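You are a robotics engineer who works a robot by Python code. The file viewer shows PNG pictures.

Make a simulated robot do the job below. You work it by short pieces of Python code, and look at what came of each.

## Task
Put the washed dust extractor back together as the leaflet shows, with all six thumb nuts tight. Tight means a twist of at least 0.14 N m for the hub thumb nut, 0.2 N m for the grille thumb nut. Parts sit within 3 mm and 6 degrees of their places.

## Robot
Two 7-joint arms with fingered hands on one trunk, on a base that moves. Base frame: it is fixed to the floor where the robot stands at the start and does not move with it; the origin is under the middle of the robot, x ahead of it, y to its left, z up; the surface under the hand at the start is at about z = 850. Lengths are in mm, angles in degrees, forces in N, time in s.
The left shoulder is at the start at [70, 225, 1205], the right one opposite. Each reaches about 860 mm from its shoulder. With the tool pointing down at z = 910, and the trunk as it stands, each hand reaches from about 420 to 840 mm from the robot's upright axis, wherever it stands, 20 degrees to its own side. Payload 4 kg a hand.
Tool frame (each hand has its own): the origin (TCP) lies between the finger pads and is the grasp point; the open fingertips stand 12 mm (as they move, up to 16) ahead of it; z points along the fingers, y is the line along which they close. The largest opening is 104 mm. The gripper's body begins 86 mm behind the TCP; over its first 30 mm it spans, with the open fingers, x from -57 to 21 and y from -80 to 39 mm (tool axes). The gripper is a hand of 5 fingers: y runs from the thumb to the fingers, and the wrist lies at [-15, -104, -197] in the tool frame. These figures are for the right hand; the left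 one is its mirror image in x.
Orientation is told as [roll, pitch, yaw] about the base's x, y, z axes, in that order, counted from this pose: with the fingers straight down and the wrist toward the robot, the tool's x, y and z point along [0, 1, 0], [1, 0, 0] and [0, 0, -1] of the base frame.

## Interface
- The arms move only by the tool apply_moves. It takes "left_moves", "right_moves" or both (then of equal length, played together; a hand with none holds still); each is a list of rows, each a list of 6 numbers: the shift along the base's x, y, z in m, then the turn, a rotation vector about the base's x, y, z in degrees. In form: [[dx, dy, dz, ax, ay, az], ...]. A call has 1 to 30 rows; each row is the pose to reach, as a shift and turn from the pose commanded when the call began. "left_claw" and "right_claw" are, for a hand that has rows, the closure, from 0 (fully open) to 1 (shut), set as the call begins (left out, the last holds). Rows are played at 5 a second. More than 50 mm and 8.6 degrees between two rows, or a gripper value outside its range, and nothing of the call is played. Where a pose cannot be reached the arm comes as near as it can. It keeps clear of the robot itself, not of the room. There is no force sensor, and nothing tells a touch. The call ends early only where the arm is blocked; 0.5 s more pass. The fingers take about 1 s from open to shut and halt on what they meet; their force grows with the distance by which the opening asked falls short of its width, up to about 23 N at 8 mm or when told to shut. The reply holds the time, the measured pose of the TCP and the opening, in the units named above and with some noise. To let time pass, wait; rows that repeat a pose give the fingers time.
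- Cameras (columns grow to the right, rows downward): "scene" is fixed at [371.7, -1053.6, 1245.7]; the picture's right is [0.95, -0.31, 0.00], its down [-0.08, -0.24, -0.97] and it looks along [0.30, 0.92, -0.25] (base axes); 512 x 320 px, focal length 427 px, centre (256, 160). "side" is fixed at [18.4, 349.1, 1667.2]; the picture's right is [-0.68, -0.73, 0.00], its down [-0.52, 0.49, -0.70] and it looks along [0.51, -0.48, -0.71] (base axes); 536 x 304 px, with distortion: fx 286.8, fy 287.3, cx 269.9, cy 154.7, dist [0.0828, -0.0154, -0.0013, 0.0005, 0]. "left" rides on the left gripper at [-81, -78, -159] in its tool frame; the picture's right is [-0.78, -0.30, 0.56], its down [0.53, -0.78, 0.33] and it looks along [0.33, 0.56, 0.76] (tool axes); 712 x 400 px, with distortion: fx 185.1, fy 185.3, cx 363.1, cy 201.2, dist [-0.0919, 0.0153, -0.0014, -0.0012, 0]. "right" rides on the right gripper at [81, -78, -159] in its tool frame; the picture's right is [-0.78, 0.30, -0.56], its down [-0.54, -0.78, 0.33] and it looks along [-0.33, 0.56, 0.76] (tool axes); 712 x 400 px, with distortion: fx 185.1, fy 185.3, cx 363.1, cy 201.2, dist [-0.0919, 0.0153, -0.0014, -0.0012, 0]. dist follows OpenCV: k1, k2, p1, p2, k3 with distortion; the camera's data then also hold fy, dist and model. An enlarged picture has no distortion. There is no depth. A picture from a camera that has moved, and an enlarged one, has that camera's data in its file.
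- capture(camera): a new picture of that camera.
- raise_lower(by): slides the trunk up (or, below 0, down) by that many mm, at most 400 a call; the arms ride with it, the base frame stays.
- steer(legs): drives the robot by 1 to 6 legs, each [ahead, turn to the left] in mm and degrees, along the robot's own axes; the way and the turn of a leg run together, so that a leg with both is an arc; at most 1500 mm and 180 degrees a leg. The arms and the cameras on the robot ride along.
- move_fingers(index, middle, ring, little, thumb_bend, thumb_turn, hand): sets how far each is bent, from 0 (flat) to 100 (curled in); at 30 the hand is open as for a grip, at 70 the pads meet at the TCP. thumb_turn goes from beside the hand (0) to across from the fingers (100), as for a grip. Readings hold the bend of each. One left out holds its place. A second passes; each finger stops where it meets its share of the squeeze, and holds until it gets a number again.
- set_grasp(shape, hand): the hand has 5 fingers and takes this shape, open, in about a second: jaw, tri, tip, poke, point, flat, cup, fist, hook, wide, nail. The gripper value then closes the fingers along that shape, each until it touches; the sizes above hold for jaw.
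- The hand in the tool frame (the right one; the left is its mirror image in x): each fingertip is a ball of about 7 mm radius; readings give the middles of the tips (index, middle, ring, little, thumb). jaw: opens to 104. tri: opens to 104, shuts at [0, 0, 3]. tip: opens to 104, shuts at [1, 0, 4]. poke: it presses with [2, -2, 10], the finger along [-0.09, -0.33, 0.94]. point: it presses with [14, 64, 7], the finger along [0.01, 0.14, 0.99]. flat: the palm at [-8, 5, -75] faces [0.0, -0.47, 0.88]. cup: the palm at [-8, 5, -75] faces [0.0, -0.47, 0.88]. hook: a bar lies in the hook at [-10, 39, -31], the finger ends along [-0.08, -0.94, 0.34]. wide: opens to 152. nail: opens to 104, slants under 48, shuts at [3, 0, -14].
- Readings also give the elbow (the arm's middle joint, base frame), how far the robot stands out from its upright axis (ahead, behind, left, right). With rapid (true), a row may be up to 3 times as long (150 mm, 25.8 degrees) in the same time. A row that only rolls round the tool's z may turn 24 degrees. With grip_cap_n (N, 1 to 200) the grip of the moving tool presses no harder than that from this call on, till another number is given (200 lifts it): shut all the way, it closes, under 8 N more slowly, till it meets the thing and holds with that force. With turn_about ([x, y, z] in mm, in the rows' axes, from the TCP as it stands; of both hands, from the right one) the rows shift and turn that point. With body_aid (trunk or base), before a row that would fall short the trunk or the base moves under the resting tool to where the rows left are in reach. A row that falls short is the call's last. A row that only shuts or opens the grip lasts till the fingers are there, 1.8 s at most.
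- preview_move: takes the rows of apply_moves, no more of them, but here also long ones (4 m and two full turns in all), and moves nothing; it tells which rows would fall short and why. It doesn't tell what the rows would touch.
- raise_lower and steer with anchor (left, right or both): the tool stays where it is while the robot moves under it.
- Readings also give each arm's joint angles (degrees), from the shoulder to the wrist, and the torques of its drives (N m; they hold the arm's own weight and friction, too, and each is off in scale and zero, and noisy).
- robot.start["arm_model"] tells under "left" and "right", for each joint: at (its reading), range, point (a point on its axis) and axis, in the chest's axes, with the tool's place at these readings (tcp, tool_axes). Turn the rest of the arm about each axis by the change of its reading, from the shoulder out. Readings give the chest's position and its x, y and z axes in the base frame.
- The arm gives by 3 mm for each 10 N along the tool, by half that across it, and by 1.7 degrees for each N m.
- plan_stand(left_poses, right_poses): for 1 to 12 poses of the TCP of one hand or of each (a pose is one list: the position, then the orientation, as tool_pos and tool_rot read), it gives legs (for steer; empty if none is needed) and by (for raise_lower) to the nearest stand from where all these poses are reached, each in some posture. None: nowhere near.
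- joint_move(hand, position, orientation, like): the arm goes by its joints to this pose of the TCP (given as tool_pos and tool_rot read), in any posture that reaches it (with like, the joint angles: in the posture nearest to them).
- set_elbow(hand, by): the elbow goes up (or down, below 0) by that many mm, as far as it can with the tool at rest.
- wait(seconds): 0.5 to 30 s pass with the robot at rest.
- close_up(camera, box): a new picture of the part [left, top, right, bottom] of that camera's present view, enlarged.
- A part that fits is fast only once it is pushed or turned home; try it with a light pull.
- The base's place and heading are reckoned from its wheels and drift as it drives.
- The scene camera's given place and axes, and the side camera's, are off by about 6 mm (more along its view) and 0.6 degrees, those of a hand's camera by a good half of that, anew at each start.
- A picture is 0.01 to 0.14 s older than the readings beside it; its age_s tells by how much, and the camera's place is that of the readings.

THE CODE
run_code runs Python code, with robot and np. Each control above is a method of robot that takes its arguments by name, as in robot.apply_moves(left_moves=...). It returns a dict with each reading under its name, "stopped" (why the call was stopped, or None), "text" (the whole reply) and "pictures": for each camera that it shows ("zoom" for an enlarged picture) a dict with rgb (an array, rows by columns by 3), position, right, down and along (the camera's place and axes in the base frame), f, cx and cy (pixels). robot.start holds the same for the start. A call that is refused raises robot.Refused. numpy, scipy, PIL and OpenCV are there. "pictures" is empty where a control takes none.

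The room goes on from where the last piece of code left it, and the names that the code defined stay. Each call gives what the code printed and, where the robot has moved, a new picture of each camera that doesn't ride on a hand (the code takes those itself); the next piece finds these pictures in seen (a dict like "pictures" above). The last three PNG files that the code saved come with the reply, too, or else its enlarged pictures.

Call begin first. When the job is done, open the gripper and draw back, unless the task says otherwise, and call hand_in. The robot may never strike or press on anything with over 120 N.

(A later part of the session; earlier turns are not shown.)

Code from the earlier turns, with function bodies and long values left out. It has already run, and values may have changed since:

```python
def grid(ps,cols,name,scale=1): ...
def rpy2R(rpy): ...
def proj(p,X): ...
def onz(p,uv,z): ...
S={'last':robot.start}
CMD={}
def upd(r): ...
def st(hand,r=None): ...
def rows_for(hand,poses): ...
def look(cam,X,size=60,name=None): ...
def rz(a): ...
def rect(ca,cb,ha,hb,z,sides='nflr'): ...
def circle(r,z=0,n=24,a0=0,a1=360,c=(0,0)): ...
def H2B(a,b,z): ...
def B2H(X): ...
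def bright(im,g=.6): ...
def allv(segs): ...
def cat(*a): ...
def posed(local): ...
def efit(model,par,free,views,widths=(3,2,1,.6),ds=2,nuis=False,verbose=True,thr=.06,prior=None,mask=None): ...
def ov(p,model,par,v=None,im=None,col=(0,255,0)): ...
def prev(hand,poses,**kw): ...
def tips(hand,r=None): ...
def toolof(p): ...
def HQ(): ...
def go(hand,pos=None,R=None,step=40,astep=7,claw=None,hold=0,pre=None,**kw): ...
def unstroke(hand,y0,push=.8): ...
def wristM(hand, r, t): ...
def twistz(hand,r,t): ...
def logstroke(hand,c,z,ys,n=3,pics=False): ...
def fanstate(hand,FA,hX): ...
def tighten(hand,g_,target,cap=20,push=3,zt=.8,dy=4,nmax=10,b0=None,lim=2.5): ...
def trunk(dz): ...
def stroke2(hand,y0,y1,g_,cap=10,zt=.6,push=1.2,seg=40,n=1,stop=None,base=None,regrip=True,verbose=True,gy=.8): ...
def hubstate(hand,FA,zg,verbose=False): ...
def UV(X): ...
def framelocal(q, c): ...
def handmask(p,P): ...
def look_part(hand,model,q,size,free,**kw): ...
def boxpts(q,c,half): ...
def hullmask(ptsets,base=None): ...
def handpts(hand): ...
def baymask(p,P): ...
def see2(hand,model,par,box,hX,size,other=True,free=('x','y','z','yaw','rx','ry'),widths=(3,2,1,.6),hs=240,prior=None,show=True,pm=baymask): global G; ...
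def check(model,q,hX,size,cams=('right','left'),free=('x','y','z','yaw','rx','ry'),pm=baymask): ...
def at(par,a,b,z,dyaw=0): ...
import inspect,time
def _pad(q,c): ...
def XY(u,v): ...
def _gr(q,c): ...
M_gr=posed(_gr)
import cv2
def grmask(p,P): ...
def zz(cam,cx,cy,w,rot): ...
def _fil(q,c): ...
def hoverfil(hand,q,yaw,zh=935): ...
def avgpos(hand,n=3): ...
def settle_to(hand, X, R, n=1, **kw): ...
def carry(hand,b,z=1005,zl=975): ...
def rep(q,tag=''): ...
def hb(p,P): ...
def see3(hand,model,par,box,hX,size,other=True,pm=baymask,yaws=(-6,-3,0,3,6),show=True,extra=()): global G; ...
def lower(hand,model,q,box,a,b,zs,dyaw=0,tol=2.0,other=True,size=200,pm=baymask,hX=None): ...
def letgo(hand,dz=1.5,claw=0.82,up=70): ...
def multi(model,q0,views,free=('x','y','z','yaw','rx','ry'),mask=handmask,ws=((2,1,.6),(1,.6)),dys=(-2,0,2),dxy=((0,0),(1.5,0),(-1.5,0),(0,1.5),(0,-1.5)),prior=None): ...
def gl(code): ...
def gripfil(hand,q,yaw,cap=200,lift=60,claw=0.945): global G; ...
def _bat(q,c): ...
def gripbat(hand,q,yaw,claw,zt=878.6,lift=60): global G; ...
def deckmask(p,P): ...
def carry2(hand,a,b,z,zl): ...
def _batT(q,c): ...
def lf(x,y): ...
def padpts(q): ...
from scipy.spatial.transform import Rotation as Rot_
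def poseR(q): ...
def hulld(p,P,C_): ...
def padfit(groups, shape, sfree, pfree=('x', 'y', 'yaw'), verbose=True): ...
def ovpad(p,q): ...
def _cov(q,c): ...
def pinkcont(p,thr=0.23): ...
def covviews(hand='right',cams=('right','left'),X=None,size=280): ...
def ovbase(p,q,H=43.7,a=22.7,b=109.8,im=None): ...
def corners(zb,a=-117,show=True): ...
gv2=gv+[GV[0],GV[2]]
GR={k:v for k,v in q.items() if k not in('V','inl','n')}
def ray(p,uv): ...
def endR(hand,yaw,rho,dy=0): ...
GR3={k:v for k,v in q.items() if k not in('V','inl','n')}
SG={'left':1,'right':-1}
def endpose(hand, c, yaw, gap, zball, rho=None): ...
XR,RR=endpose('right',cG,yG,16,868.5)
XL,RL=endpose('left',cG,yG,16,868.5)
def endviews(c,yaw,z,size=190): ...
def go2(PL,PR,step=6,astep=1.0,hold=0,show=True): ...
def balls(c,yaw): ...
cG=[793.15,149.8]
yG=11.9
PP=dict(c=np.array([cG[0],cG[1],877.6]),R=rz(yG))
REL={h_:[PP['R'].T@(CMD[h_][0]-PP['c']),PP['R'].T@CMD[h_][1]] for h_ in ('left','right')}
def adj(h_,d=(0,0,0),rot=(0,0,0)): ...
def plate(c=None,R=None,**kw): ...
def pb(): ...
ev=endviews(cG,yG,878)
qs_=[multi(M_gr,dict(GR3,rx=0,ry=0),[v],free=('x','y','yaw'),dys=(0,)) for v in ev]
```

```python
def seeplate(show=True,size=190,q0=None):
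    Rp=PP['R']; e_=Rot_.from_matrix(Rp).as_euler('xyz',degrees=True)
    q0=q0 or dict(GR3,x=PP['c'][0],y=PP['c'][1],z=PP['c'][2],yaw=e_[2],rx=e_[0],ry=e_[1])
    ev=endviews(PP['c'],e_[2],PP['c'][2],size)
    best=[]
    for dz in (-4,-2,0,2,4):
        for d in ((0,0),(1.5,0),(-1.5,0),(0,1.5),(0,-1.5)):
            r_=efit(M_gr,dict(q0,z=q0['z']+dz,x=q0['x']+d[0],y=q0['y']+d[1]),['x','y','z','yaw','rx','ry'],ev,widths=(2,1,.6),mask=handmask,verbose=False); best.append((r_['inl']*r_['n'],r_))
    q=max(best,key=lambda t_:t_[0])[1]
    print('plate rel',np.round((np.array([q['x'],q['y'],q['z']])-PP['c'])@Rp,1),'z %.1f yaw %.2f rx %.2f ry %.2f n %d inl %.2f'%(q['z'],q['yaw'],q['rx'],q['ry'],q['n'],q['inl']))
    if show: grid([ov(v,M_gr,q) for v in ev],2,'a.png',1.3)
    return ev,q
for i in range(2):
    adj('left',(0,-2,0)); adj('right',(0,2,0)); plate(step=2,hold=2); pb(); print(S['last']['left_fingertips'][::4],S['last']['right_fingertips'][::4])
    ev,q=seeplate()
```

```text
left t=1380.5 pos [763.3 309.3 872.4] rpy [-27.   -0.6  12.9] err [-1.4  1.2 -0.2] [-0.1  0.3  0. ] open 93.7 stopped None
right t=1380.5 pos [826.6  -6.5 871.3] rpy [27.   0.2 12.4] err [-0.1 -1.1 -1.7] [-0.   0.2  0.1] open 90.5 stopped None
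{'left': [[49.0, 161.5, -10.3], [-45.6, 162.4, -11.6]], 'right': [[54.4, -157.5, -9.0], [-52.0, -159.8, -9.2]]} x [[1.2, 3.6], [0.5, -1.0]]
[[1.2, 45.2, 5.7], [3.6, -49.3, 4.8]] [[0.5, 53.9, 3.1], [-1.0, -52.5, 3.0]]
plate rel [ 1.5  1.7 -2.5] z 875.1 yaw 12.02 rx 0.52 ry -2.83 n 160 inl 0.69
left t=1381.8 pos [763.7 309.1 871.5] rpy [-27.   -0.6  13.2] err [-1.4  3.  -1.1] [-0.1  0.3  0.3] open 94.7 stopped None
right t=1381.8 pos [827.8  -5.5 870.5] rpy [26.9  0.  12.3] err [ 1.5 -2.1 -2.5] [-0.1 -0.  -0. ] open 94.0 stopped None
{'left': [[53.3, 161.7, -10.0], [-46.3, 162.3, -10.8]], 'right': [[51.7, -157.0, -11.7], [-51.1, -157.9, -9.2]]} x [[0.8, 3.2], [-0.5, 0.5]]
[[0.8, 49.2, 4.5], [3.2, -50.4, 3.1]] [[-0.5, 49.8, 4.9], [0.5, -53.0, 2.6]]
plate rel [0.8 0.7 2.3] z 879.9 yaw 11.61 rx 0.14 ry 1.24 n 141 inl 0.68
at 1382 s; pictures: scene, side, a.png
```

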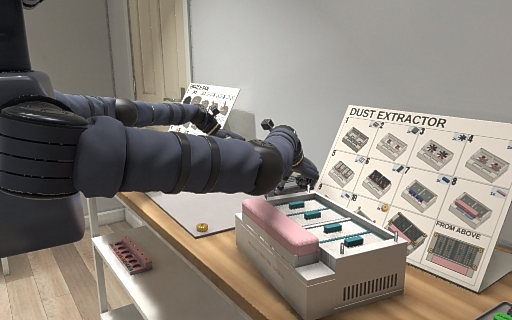

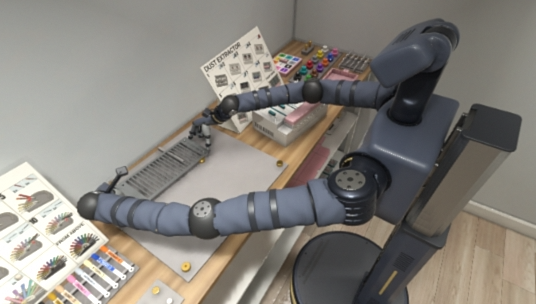

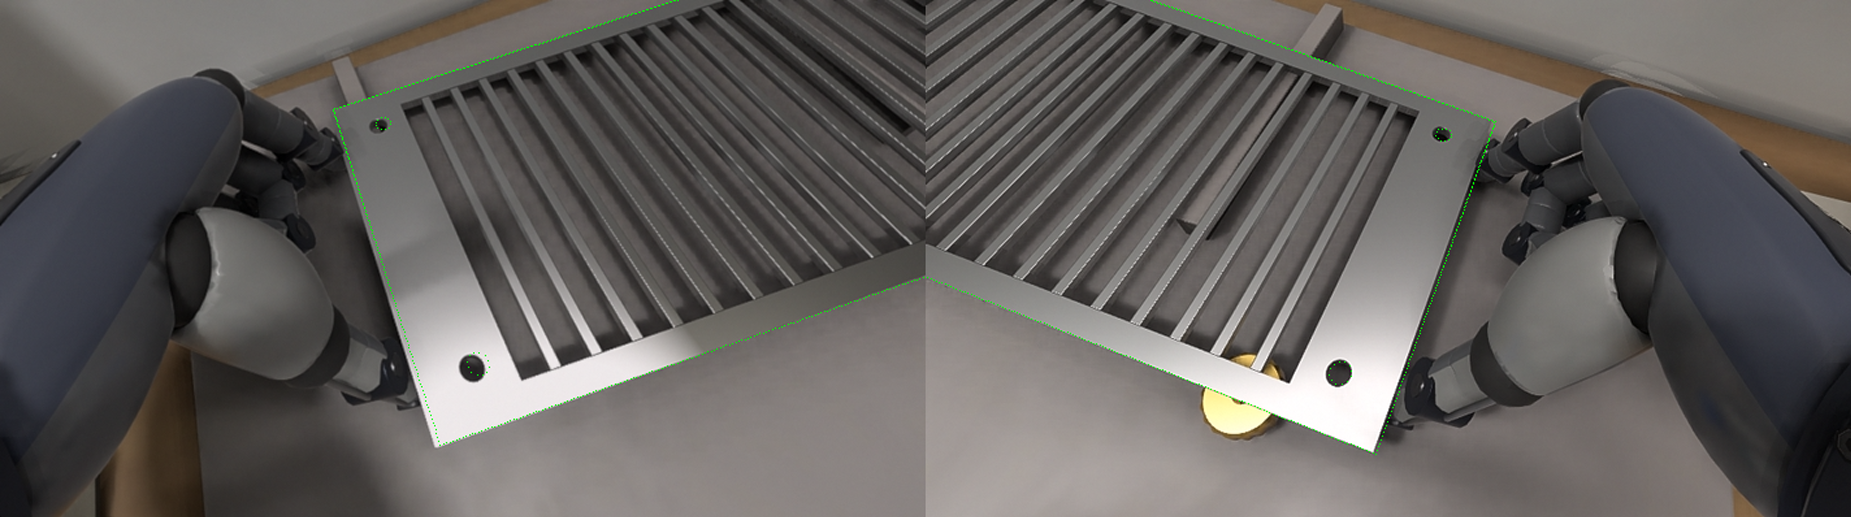

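```python
def _gr2(q,c):
    parts=[allv(rect(0,0,q['la'],q['lb'],0)),allv(rect(0,0,q['wa'],q['wb'],0,'lr'))]
    for sa in (-1,1):
        for sb in (-1,1): parts.append(allv(circle(q['rh'],0,24,c=(sa*q['ha'],sb*q['hb']))))
    return cat(*parts)
M_gr2=posed(_gr2)
Xw=(onz(ev[0],(522/1.3,379/1.3),q['z'])-[q['x'],q['y'],q['z']])@rz(q['yaw']); print(Xw)
qq=efit(M_gr2,dict(GR,wa=58,wb=124),['x','y','z','yaw','wb'],gv2,widths=(2,1,.6),mask=handmask)
qq=efit(M_gr2,qq,['x','y','z','yaw','la','lb','rh','ha','hb','wb'],gv2,widths=(1,.6,.4),nuis=True,mask=handmask)
for k in ('la','lb','rh','ha','hb','wa','wb'): GR3[k]=qq[k]
M_gr1=M_gr; M_gr=M_gr2
plate(PP['c']+[0,0,10],step=2.5,hold=2); pb()
ev,q=seeplate()
grid([ov(v,M_gr,q) for v in ev]+[look('side',[cG[0],cG[1],885],420),look('scene',[cG[0],cG[1]-60,885],240)],2,'a.png',1.3)
```

```text
[-59.82192343 125.82157007   0.        ]
{'x': 826.78, 'y': 200.95, 'z': 877.81, 'yaw': 13.21, 'wb': 124.2} n 1266 med 0.265 inl 0.35
{'x': 826.65, 'y': 200.77, 'z': 878.05, 'yaw': 13.23, 'la': 69.24, 'lb': 156.24, 'rh': 3.33, 'ha': 52.1, 'hb': 136.88, 'wb': 124.02} n 1275 med 0.194 inl 0.51
left t=1383.5 pos [762.6 308.7 882.6] rpy [-27.   -0.6  13.2] err [-2.5  2.6  0. ] [-0.1  0.3  0.3] open 92.9 stopped None
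right t=1383.5 pos [826.9  -4.7 881.4] rpy [26.8  0.  12.5] err [ 0.6 -1.3 -1.6] [-0.2 -0.   0.2] open 92.6 stopped None
{'left': [[50.6, 161.7, -9.0], [-44.2, 162.4, -11.1]], 'right': [[56.3, -156.0, -8.6], [-49.9, -157.2, -8.5]]} x [[1.0, 4.0], [0.3, 0.3]]
plate rel [1.3 2.9 2.8] z 890.4 yaw 11.97 rx 0.08 ry -0.85 n 254 inl 0.72
at 1383 s; pictures: scene, side, a.png
```

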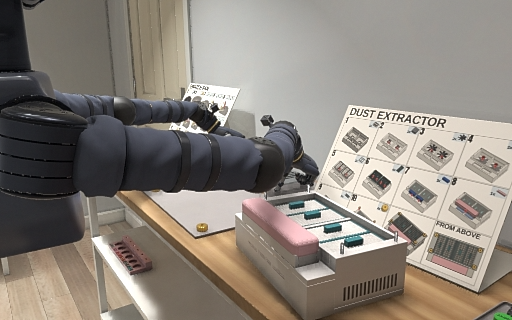

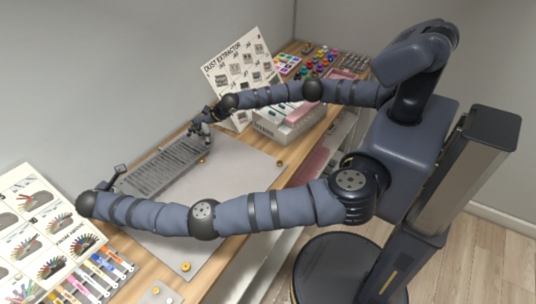

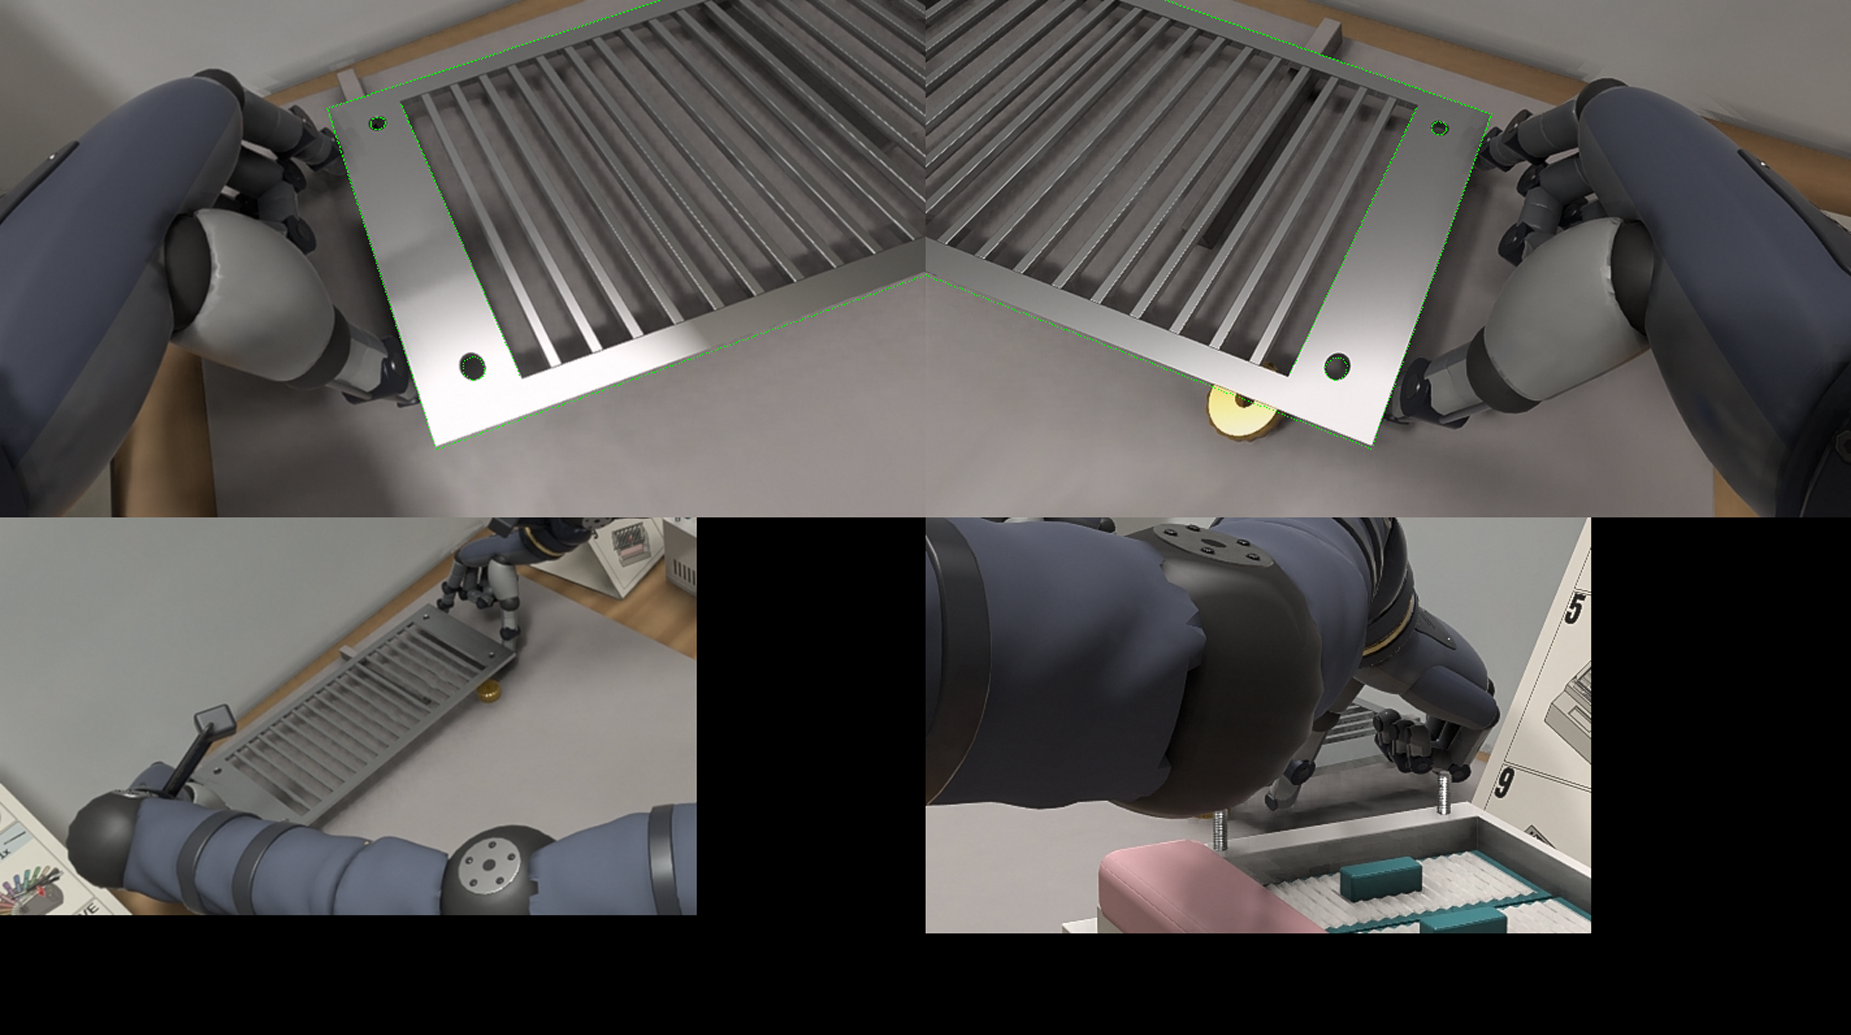

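```python
WP=[(np.array([*XY(780,-32),910.]),11.9),(np.array([*XY(690,-40),1000.]),11),(np.array([*XY(640,-250),1005.]),8),(H2B(0,0,1005),5.72),(H2B(0,0,950),5.72)]
for h_ in ('left','right'):
    r=prev(h_,[(c_+rz(y_)@REL[h_][0],rz(y_)@REL[h_][1]) for c_,y_ in WP])
plate(WP[0][0],rz(WP[0][1]),step=6,hold=1); pb(); ev,q=seeplate(show=False)
plate(np.array([*XY(735,-36),950.]),rz(11.5),step=8,hold=1); pb(); ev,q=seeplate()
```

```text
left left hand would fall short: row 4, 5 (row 4: the arm would meet the other arm; short by 149.0 mm and 1.0 degrees; the last pose is in reach with the trunk moved by 50.0 mm; with body_aid the robot looks for a place from which the rows are in reach)
left fingertips at the last pose, as now bent (base frame): [[756.0, -232.0, 940.0], [701.0, -205.0, 988.0], [697.0, -188.0, 987.0], [694.0, -176.0, 987.0], [662.0, -240.0, 938.0]]
right every row is in reach
right fingertips at the last pose, as now bent (base frame): [[792.0, -542.0, 942.0], [736.0, -578.0, 982.0], [735.0, -597.0, 982.0], [735.0, -611.0, 983.0], [686.0, -554.0, 941.0]]
left t=1385.1 pos [737.  301.9 903. ] rpy [-26.9  -0.6  13.3] err [-2.2  1.3 -2. ] [0.  0.3 0.4] open 95.4 stopped None
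right t=1385.1 pos [801.7 -11.9 902.9] rpy [26.8  0.  12.5] err [ 1.4 -3.  -2.5] [-0.2 -0.   0.2] open 90.0 stopped None
{'left': [[44.7, 158.8, -11.4], [-43.9, 160.5, -13.5]], 'right': [[55.2, -157.0, -10.5], [-49.6, -159.0, -9.4]]} x [[-0.2, 3.8], [0.6, 0.3]]
plate rel [1.4 1.5 1.6] z 911.6 yaw 12.20 rx 0.23 ry -0.35 n 259 inl 0.69
left t=1387.3 pos [694.8 290.  944.5] rpy [-26.7  -0.7  12.7] err [-2.5  3.2 -0.5] [0.3 0.3 0.2] open 95.4 stopped None
right t=1387.3 pos [757.4 -25.3 944.3] rpy [26.7 -0.1 11.9] err [ 1.1 -2.1 -1.1] [-0.3 -0.2 -0. ] open 89.7 stopped None
{'left': [[44.7, 160.6, -9.8], [-43.9, 162.6, -12.1]], 'right': [[51.9, -156.6, -10.5], [-51.5, -157.3, -8.0]]} x [[-0.2, 3.8], [-0.3, 0.9]]
plate rel [ 0.1  2.3 -0.5] z 949.5 yaw 11.38 rx -1.05 ry -0.55 n 231 inl 0.55
at 1387 s; pictures: scene, side, a.png
```

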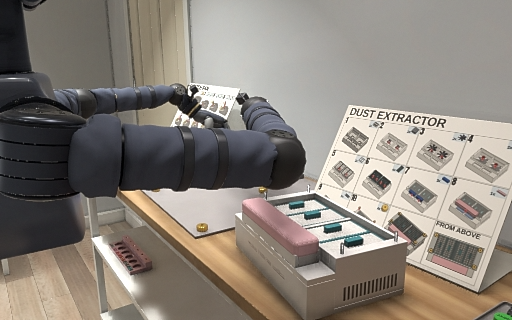

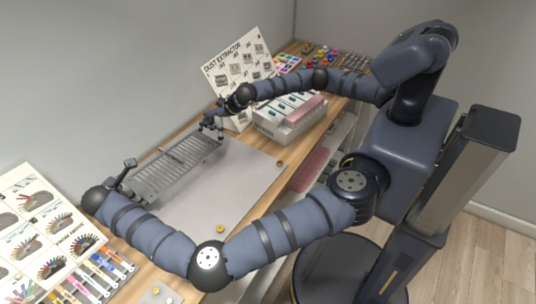

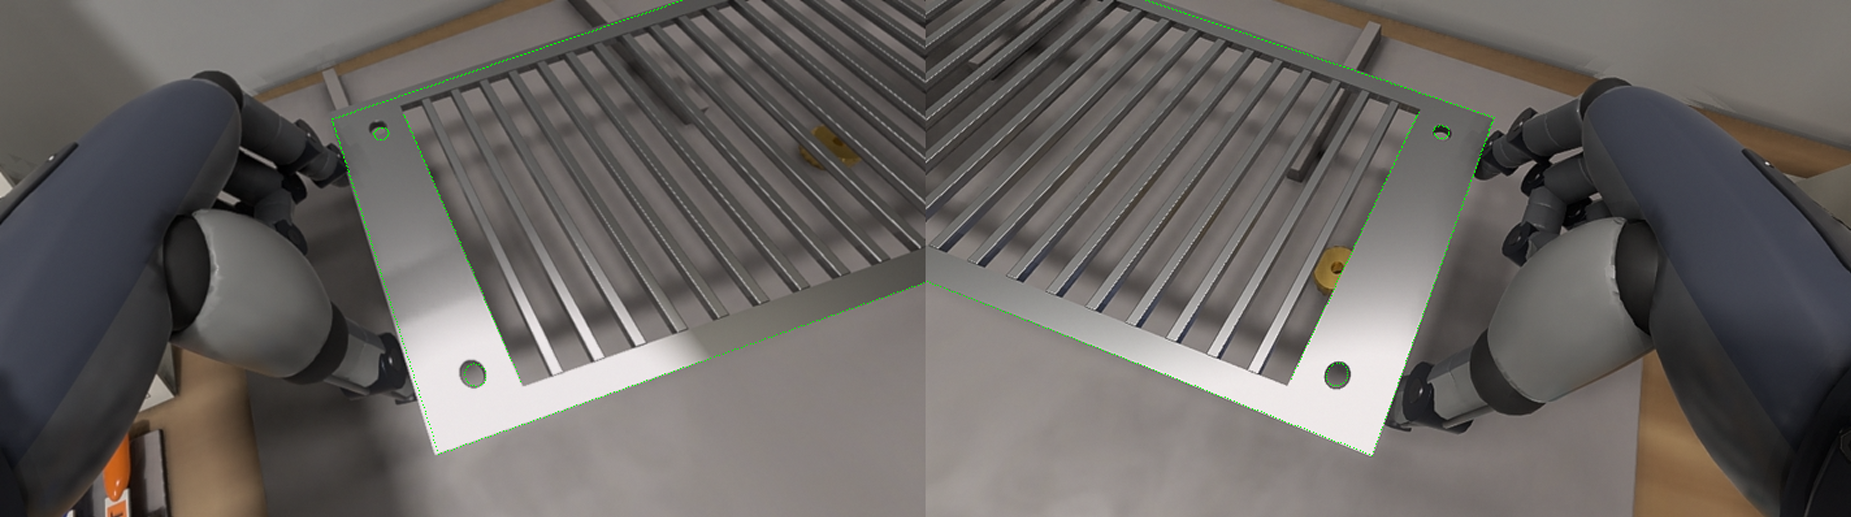

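```python
def endfit(v,q0,h_):
    best=[]
    for dz in (-3,0,3):
        for d in ((0,0),(2,0),(-2,0),(0,2),(0,-2)):
            r_=efit(M_gr,dict(q0,z=q0['z']+dz,x=q0['x']+d[0],y=q0['y']+d[1]),['x','y','z','yaw','rx','ry'],[v],widths=(2,1,.6),mask=handmask,verbose=False); best.append((r_['inl']*r_['n'],r_))
    r_=max(best,key=lambda t_:t_[0])[1]
    E=np.array([r_['x'],r_['y'],r_['z']])+poseR(r_)@np.array([0,SG[h_]*156.3,0])
    tp,tR=toolof(v)
    return r_,E,(E-tp)@PP['R']
def slip(ev,q):
    o=[]
    for v,h_ in zip(ev,('left','right')):
        r_,E,d=endfit(v,q,h_); o.append(r_)
        print(' ',h_,'edge-TCP',np.round(d,1),'E',np.round(E,1),'yaw %.2f rx %.1f ry %.1f inl %.2f'%(r_['yaw'],r_['rx'],r_['ry'],r_['inl']))
    return o
o=slip(ev,q)
grid([ov(v,M_gr,r_) for v,r_ in zip(ev,o)],2,'a.png',1.3)
kw={h_+'_moves':[[float(x) for x in row] for row in rows_for(h_,[(c_+rz(y_)@REL[h_][0],rz(y_)@REL[h_][1]) for c_,y_ in WP[1:]])] for h_ in ('left','right')}
print(robot.preview_move(**kw)['text'][:600])
```

```text
left edge-TCP [-2.7 -2.3  7.9] E [692.9 286.6 952.4] yaw 11.31 rx 0.3 ry -0.2 inl 0.76
  right edge-TCP [-2.4  4.5  8.8] E [753.8 -21.  952.2] yaw 11.20 rx 0.3 ry -0.9 inl 0.72
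every row is in reach
left fingertips at the last pose, as now bent (base frame): [[751.0, -233.0, 939.0], [702.0, -202.0, 992.0], [699.0, -185.0, 991.0], [695.0, -173.0, 990.0], [662.0, -240.0, 938.0]]
right fingertips at the last pose, as now bent (base frame): [[787.0, -542.0, 940.0], [736.0, -578.0, 982.0], [735.0, -597.0, 982.0], [735.0, -611.0, 983.0], [684.0, -553.0, 942.0]]
at 1387 s; pictures: scene, side, a.png
```

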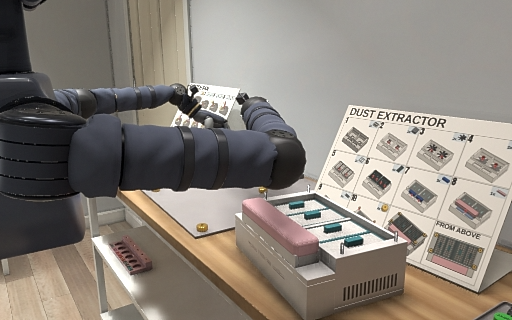

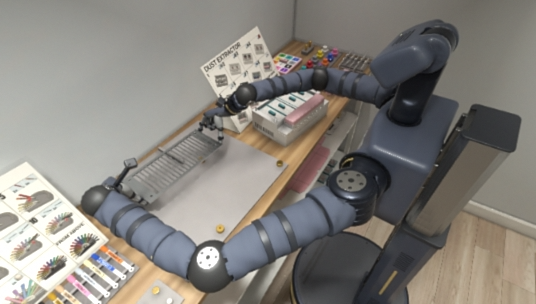

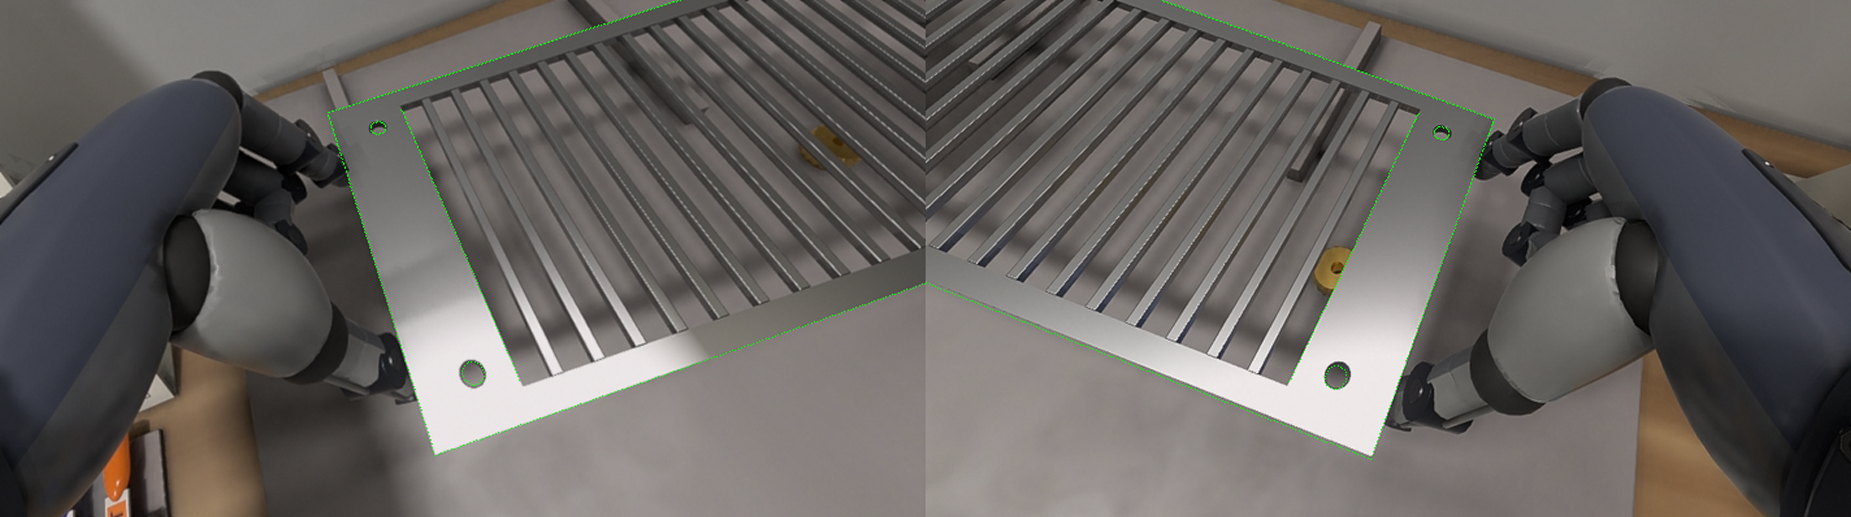

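```python
plate(WP[1][0],rz(WP[1][1]),step=8,hold=0,show=False); pb()
plate(np.array([*XY(665,-140),1003.]),rz(9.5),step=9,hold=1); pb(); print(S['last']['left_elbow'],S['last']['right_elbow'])
ev,q=seeplate(show=False); o=slip(ev,q)
grid([ov(v,M_gr,r_) for v,r_ in zip(ev,o)],2,'a.png',1.3)
```

```text
{'left': [[45.3, 159.4, -10.1], [-42.1, 161.3, -13.5]], 'right': [[53.9, -157.7, -9.9], [-49.4, -158.0, -9.4]]} x [[-0.2, 4.3], [-0.7, 0.2]]
left t=1392.7 pos [656.9 174.2 997.1] rpy [-26.6  -0.8  10.7] err [-1.1  3.7 -0.9] [0.4 0.2 0.2] open 95.4 stopped None
right t=1392.7 pos [ 706.2 -141.4  995.5] rpy [27.1 -0.3 10. ] err [ 0.1 -0.1 -2.9] [ 0.2 -0.3  0.1] open 89.9 stopped None
{'left': [[46.1, 160.7, -10.1], [-41.2, 162.9, -13.5]], 'right': [[53.7, -155.2, -11.2], [-51.8, -155.6, -9.4]]} x [[-0.2, 4.3], [-0.7, 0.8]]
[226.2, 274.0, 1125.3] [605.2, -567.8, 1101.2]
plate rel [0.6 3.1 3.8] z 1006.8 yaw 9.45 rx 0.40 ry -0.58 n 215 inl 0.57
  left edge-TCP [-2.5 -2.   8.5] E [ 654.9  171.7 1006.1] yaw 9.16 rx 0.1 ry -0.8 inl 0.72
  right edge-TCP [-0.9  3.8 10.5] E [ 704.5 -138.  1005.8] yaw 9.01 rx 0.0 ry -1.1 inl 0.72
at 1393 s; pictures: scene, side, a.png
```

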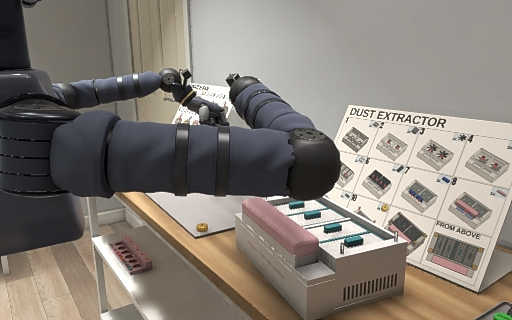

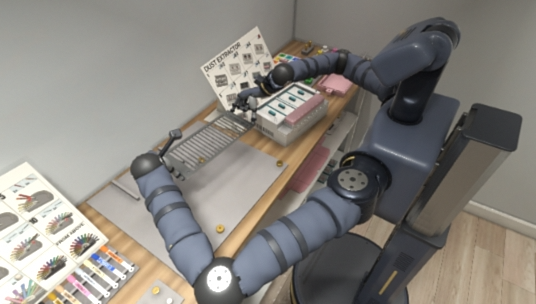

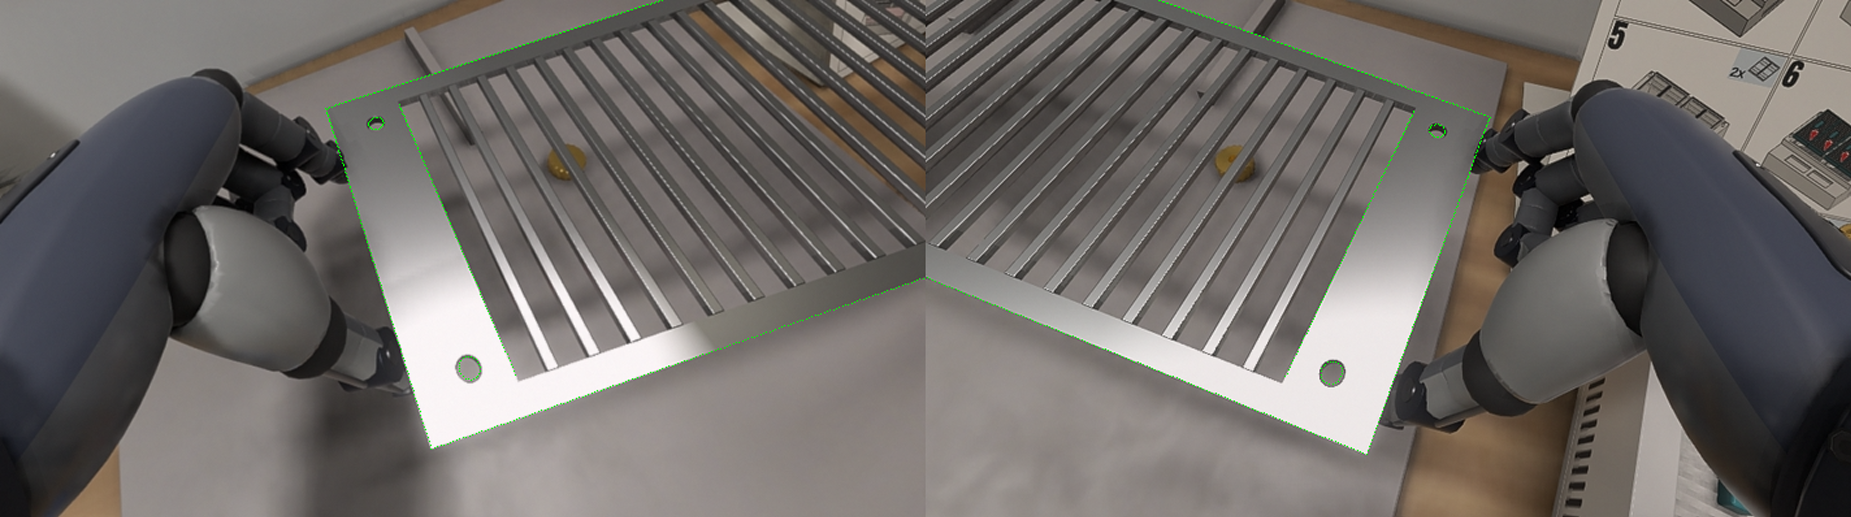

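```python
plate(np.array([*XY(635,-345),1003.]),rz(7.5),step=9,hold=1); pb(); print(S['last']['left_elbow'],S['last']['right_elbow'])
ev,q=seeplate(show=False); o=slip(ev,q)
plate(H2B(0,-3,1003),rz(6.0),step=9,hold=2); pb(); print(S['last']['left_elbow'],S['last']['right_elbow'])
ev,q=seeplate(show=False); o=slip(ev,q)
grid([ov(v,M_gr,r_) for v,r_ in zip(ev,o)],2,'a.png',1.3)
```

```text
left t=1398.2 pos [679.6 -34.1 998. ] rpy [-26.7  -0.6   8.7] err [-0.8  1.2  0. ] [0.3 0.3 0.2] open 94.9 stopped None
right t=1398.2 pos [ 717.5 -348.9  996.7] rpy [26.7 -0.1  8. ] err [-0.1 -0.3 -1.7] [-0.3 -0.1  0.1] open 93.6 stopped None
{'left': [[54.9, 159.7, -9.2], [-47.7, 161.1, -10.3]], 'right': [[57.2, -156.1, -8.8], [-49.2, -156.0, -8.7]]} x [[0.9, 4.1], [-0.8, 0.3]]
[322.2, 247.4, 1130.8] [495.0, -742.2, 1114.6]
plate rel [-1.   2.6  6.8] z 1009.8 yaw 7.30 rx -0.42 ry 2.41 n 239 inl 0.53
  left edge-TCP [-4.8 -1.  11.4] E [ 675.2  -35.7 1009.6] yaw 7.50 rx -0.0 ry -0.1 inl 0.69
  right edge-TCP [ 0.3  3.7 11.5] E [ 716.3 -344.6 1007.7] yaw 7.63 rx 0.0 ry -0.6 inl 0.73
left t=1403.7 pos [ 708.3 -237.8  998.9] rpy [-26.7  -0.9   6.7] err [-1.3  0.9  0.9] [ 0.3  0.  -0.3] open 90.9 stopped None
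right t=1403.7 pos [ 737.7 -555.8  996.5] rpy [27.  -0.2  6.1] err [-0.9 -3.  -1.9] [ 0.  -0.2 -0.3] open 95.9 stopped None
{'left': [[49.3, 159.3, -8.5], [-44.2, 161.4, -10.0]], 'right': [[41.3, -157.4, -12.2], [-40.7, -158.3, -11.4]]} x [[1.4, 4.4], [-0.7, -0.9]]
[461.6, 128.5, 1126.6] [365.8, -809.5, 1144.6]
plate rel [-0.3  1.6 -1.5] z 1001.5 yaw 4.78 rx -0.81 ry 1.76 n 182 inl 0.47
  left edge-TCP [ 0.5 -2.8 -1.5] E [ 708.6 -240.5  998.1] yaw 4.57 rx 1.6 ry -3.9 inl 0.59
  right edge-TCP [-6.2  4.1 10.9] E [ 731.7 -551.7 1006.3] yaw 4.19 rx -2.7 ry 0.1 inl 0.79
at 1404 s; pictures: scene, side, a.png
```

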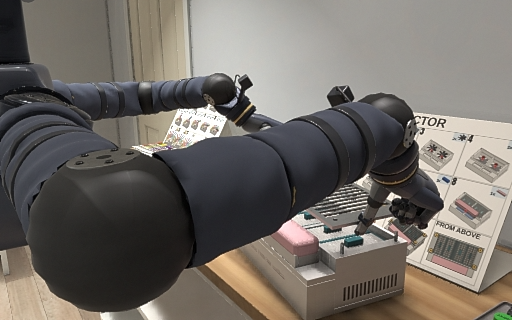

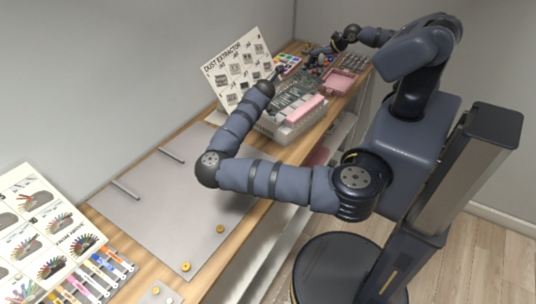

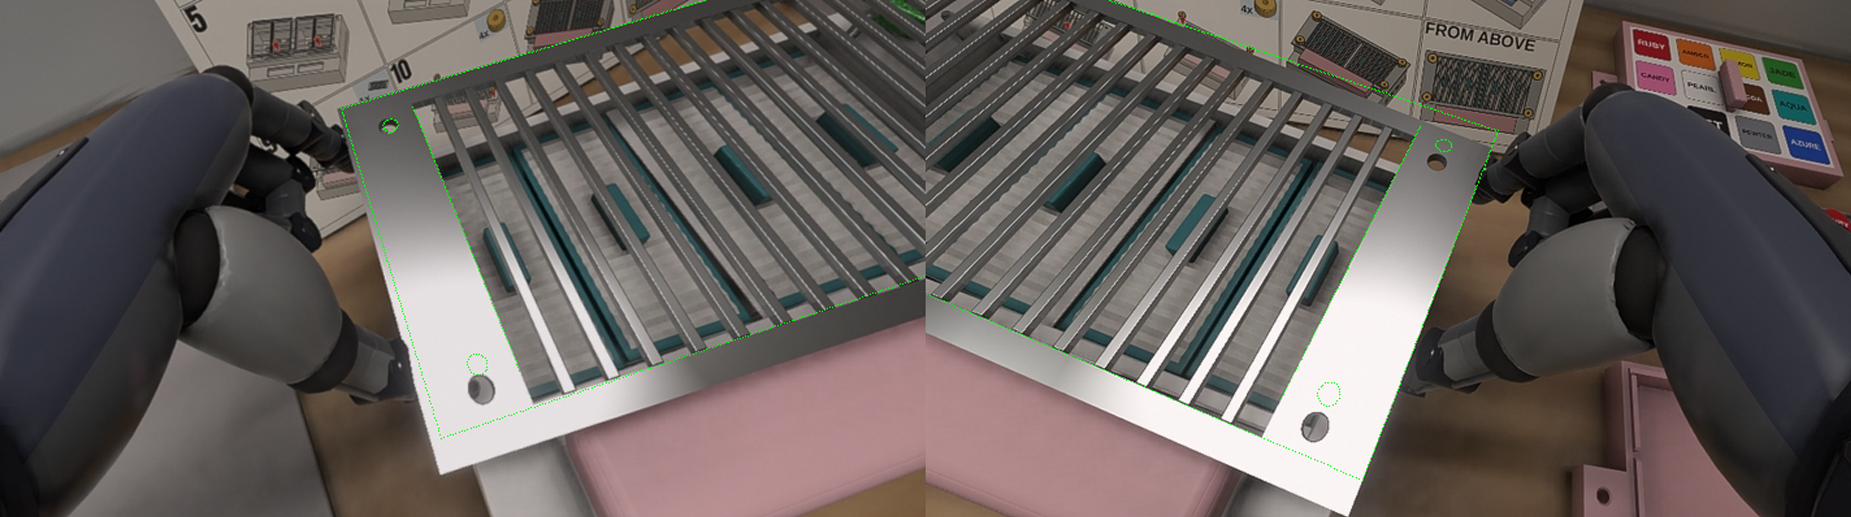

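```python
def endfit(v,q0,h_,das=(-15,-12,-9,-6,-3,0,3),dzs=(0,4)):
    best=[]; Rz=rz(q0['yaw'])
    for dz in dzs:
        for da in das:
            for db in (-2,2):
                d=Rz@np.array([da,db,dz])
                r_=efit(M_gr,dict(q0,z=q0['z']+d[2],x=q0['x']+d[0],y=q0['y']+d[1]),['x','y','z','yaw','rx','ry'],[v],widths=(2.5,1.2,.6),mask=handmask,verbose=False)
                best.append((r_['inl']*r_['n'] if abs(r_['rx'])<3 and abs(r_['ry'])<4 else 0,r_))
    r_=max(best,key=lambda t_:t_[0])[1]
    E=np.array([r_['x'],r_['y'],r_['z']])+poseR(r_)@np.array([0,SG[h_]*156.3,0])
    tp,tR=toolof(v)
    return r_,E,(E-tp)@PP['R']
def holes(r_,h_):
    return np.array([B2H(np.array([r_['x'],r_['y'],r_['z']])+poseR(r_)@np.array([a_*52.2,SG[h_]*137.3,0])) for a_ in (-1,1)])
def look2(das=(-15,-12,-9,-6,-3,0,3),dzs=(2,6)):
    e_=Rot_.from_matrix(PP['R']).as_euler('xyz',degrees=True)
    q0=dict(GR3,x=PP['c'][0],y=PP['c'][1],z=PP['c'][2],yaw=e_[2],rx=e_[0],ry=e_[1])
    ev=endviews(PP['c'],e_[2],PP['c'][2],190); o=[];H_={}
    for v,h_ in zip(ev,('left','right')):
        r_,E,d=endfit(v,q0,h_,das,dzs); o.append(r_); H_[h_]=holes(r_,h_)
        print(' ',h_,'edge-TCP',np.round(d,1),'holes',np.round(H_[h_],1).tolist(),'yaw %.2f rx %.1f ry %.1f inl %.2f'%(r_['yaw']-HQ()['yaw'],r_['rx'],r_['ry'],r_['inl']))
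    grid([ov(v,M_gr,r_) for v,r_ in zip(ev,o)],2,'a.png',1.3)
    return ev,o,H_
t0=time.time(); ev,o,H_=look2(); print(time.time()-t0); pb()
```

```text
left edge-TCP [-7.6 -0.3 13.2] holes [[-58.0, 139.1, 1012.2], [46.3, 135.9, 1012.5]] yaw -1.75 rx 1.1 ry -0.2 inl 0.71
  right edge-TCP [-15.5   4.4   9.4] holes [[-66.2, -137.3, 1003.7], [38.1, -140.3, 1006.3]] yaw -1.66 rx 0.5 ry -1.5 inl 0.72
19.607243299484253
{'left': [[49.3, 159.3, -8.5], [-44.2, 161.4, -10.0]], 'right': [[41.3, -157.4, -12.2], [-40.7, -158.3, -11.4]]} x [[1.4, 4.4], [-0.7, -0.9]]
at 1404 s; pictures: a.png
```

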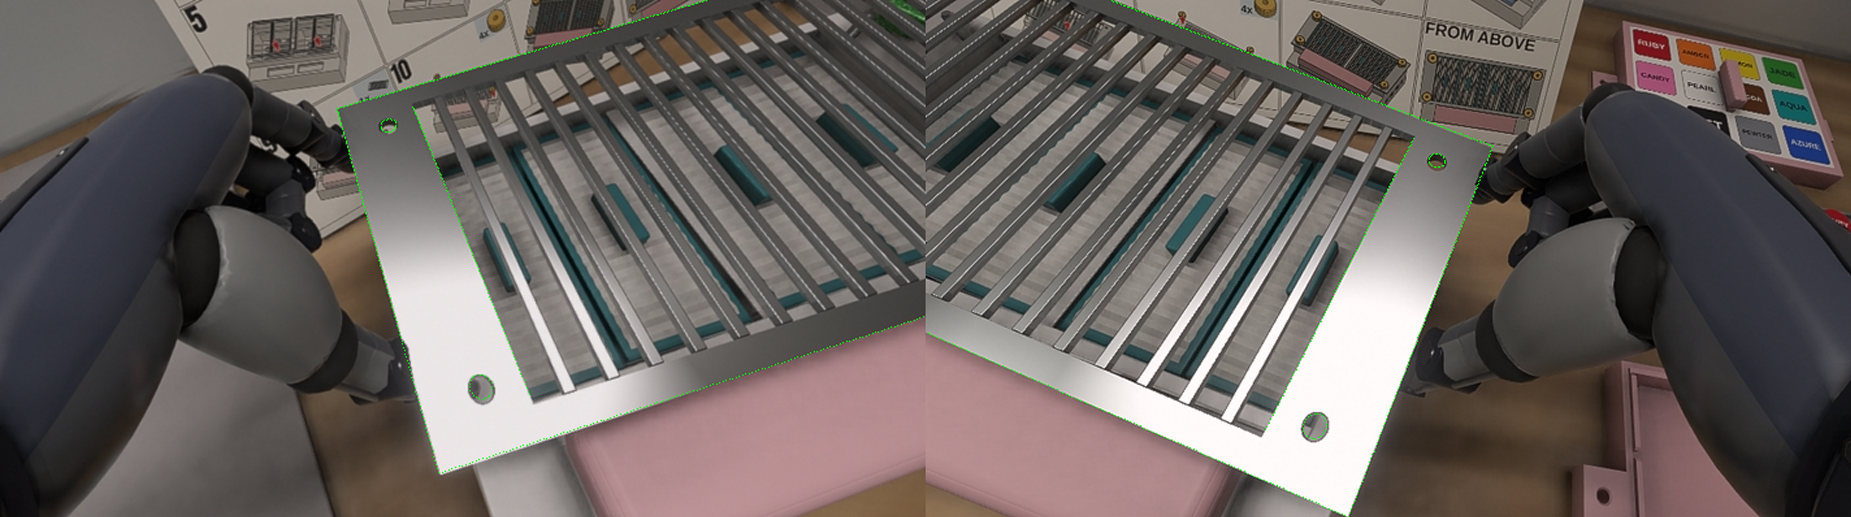

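```python
RH=rz(HQ()['yaw'])
def fixends(H_,ztop,gain=1.0,gb=1.0,tilt=True,**kw):
    # move each hand so that its pair of holes comes over its studs at height ztop
    mL,mR=H_['left'].mean(0),H_['right'].mean(0)
    db=-(mL[1]+mR[1])/2*gb; dyaw=np.degrees((mL[0]-mR[0])/274.6)*gain
    tg=[]
    for h_,m in (('left',mL),('right',mR)):
        d=RH@np.array([-m[0]*gain,db,ztop-m[2]])
        dp=np.degrees((H_[h_][1,2]-H_[h_][0,2])/104.4)*(0.7 if tilt else 0)
        Rn=Rot_.from_rotvec(RH@np.array([0,dp,dyaw]),degrees=True).as_matrix()@CMD[h_][1]
        tg.append((CMD[h_][0]+d,Rn))
    go2(*tg,**kw)
    PP['c']=H2B(0,0,ztop); PP['R']=RH
    for h_ in ('left','right'): REL[h_]=[RH.T@(CMD[h_][0]-PP['c']),RH.T@CMD[h_][1]]
def holeviews(ztop,size=26,which=(-1,)):
    ims=[];vs_=[]
    for a_ in which:
        for h_ in ('left','right'):
            X=H2B(a_*52.25,SG[h_]*137.6,ztop); v=look(h_,X,size); vs_.append(v)
            im=bright(v['rgb'],0.7).copy()
            for z_,r_,col in ((963.3,2.0,(255,0,0)),(ztop,3.33,(0,255,0))):
                P=np.array([H2B(a_*52.25+r_*np.cos(t_),SG[h_]*137.6+r_*np.sin(t_),z_) for t_ in np.linspace(0,2*np.pi,24)])
                for uv in np.array(proj(v,P))[:,:2]: cv2.circle(im,(int(round(uv[0])),int(round(uv[1]))),1,col,-1)
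            ims.append(im)
    grid(ims,2,'b.png',1); return vs_
fixends(H_,990,step=4,hold=0,show=False)
plate(H2B(0,0,974.5),step=5,hold=1); pb()
ev,o,H_=look2(das=(-4,-2,0,2,4),dzs=(-2,2))
hv=holeviews(974.5,which=(-1,1))
```

```text
left t=1406.9 pos [ 714.5 -236.5  960.2] rpy [-26.6  -0.6   8.8] err [-0.9  0.9  0.1] [0.4 0.2 0.1] open 91.1 stopped None
right t=1406.9 pos [ 753.2 -552.7  965.8] rpy [26.9  0.8  8. ] err [ 0.7 -1.9 -2.1] [-0.1 -0.2 -0.1] open 91.0 stopped None
{'left': [[54.8, 157.6, -19.5], [-37.3, 155.0, -19.0]], 'right': [[62.5, -158.2, -14.1], [-30.4, -162.9, -13.0]]} x [[0.5, 2.0], [-1.2, -2.2]]
  left edge-TCP [-14.1  -2.3  14.3] holes [[-57.0, 133.6, 975.9], [47.3, 137.1, 973.5]] yaw 1.95 rx -0.6 ry 1.3 inl 0.62
  right edge-TCP [-9.2  2.1 11.4] holes [[-46.2, -141.1, 977.0], [58.1, -137.4, 976.1]] yaw 2.03 rx -0.6 ry 0.5 inl 0.64
at 1407 s; pictures: scene, side, a.png, b.png
```

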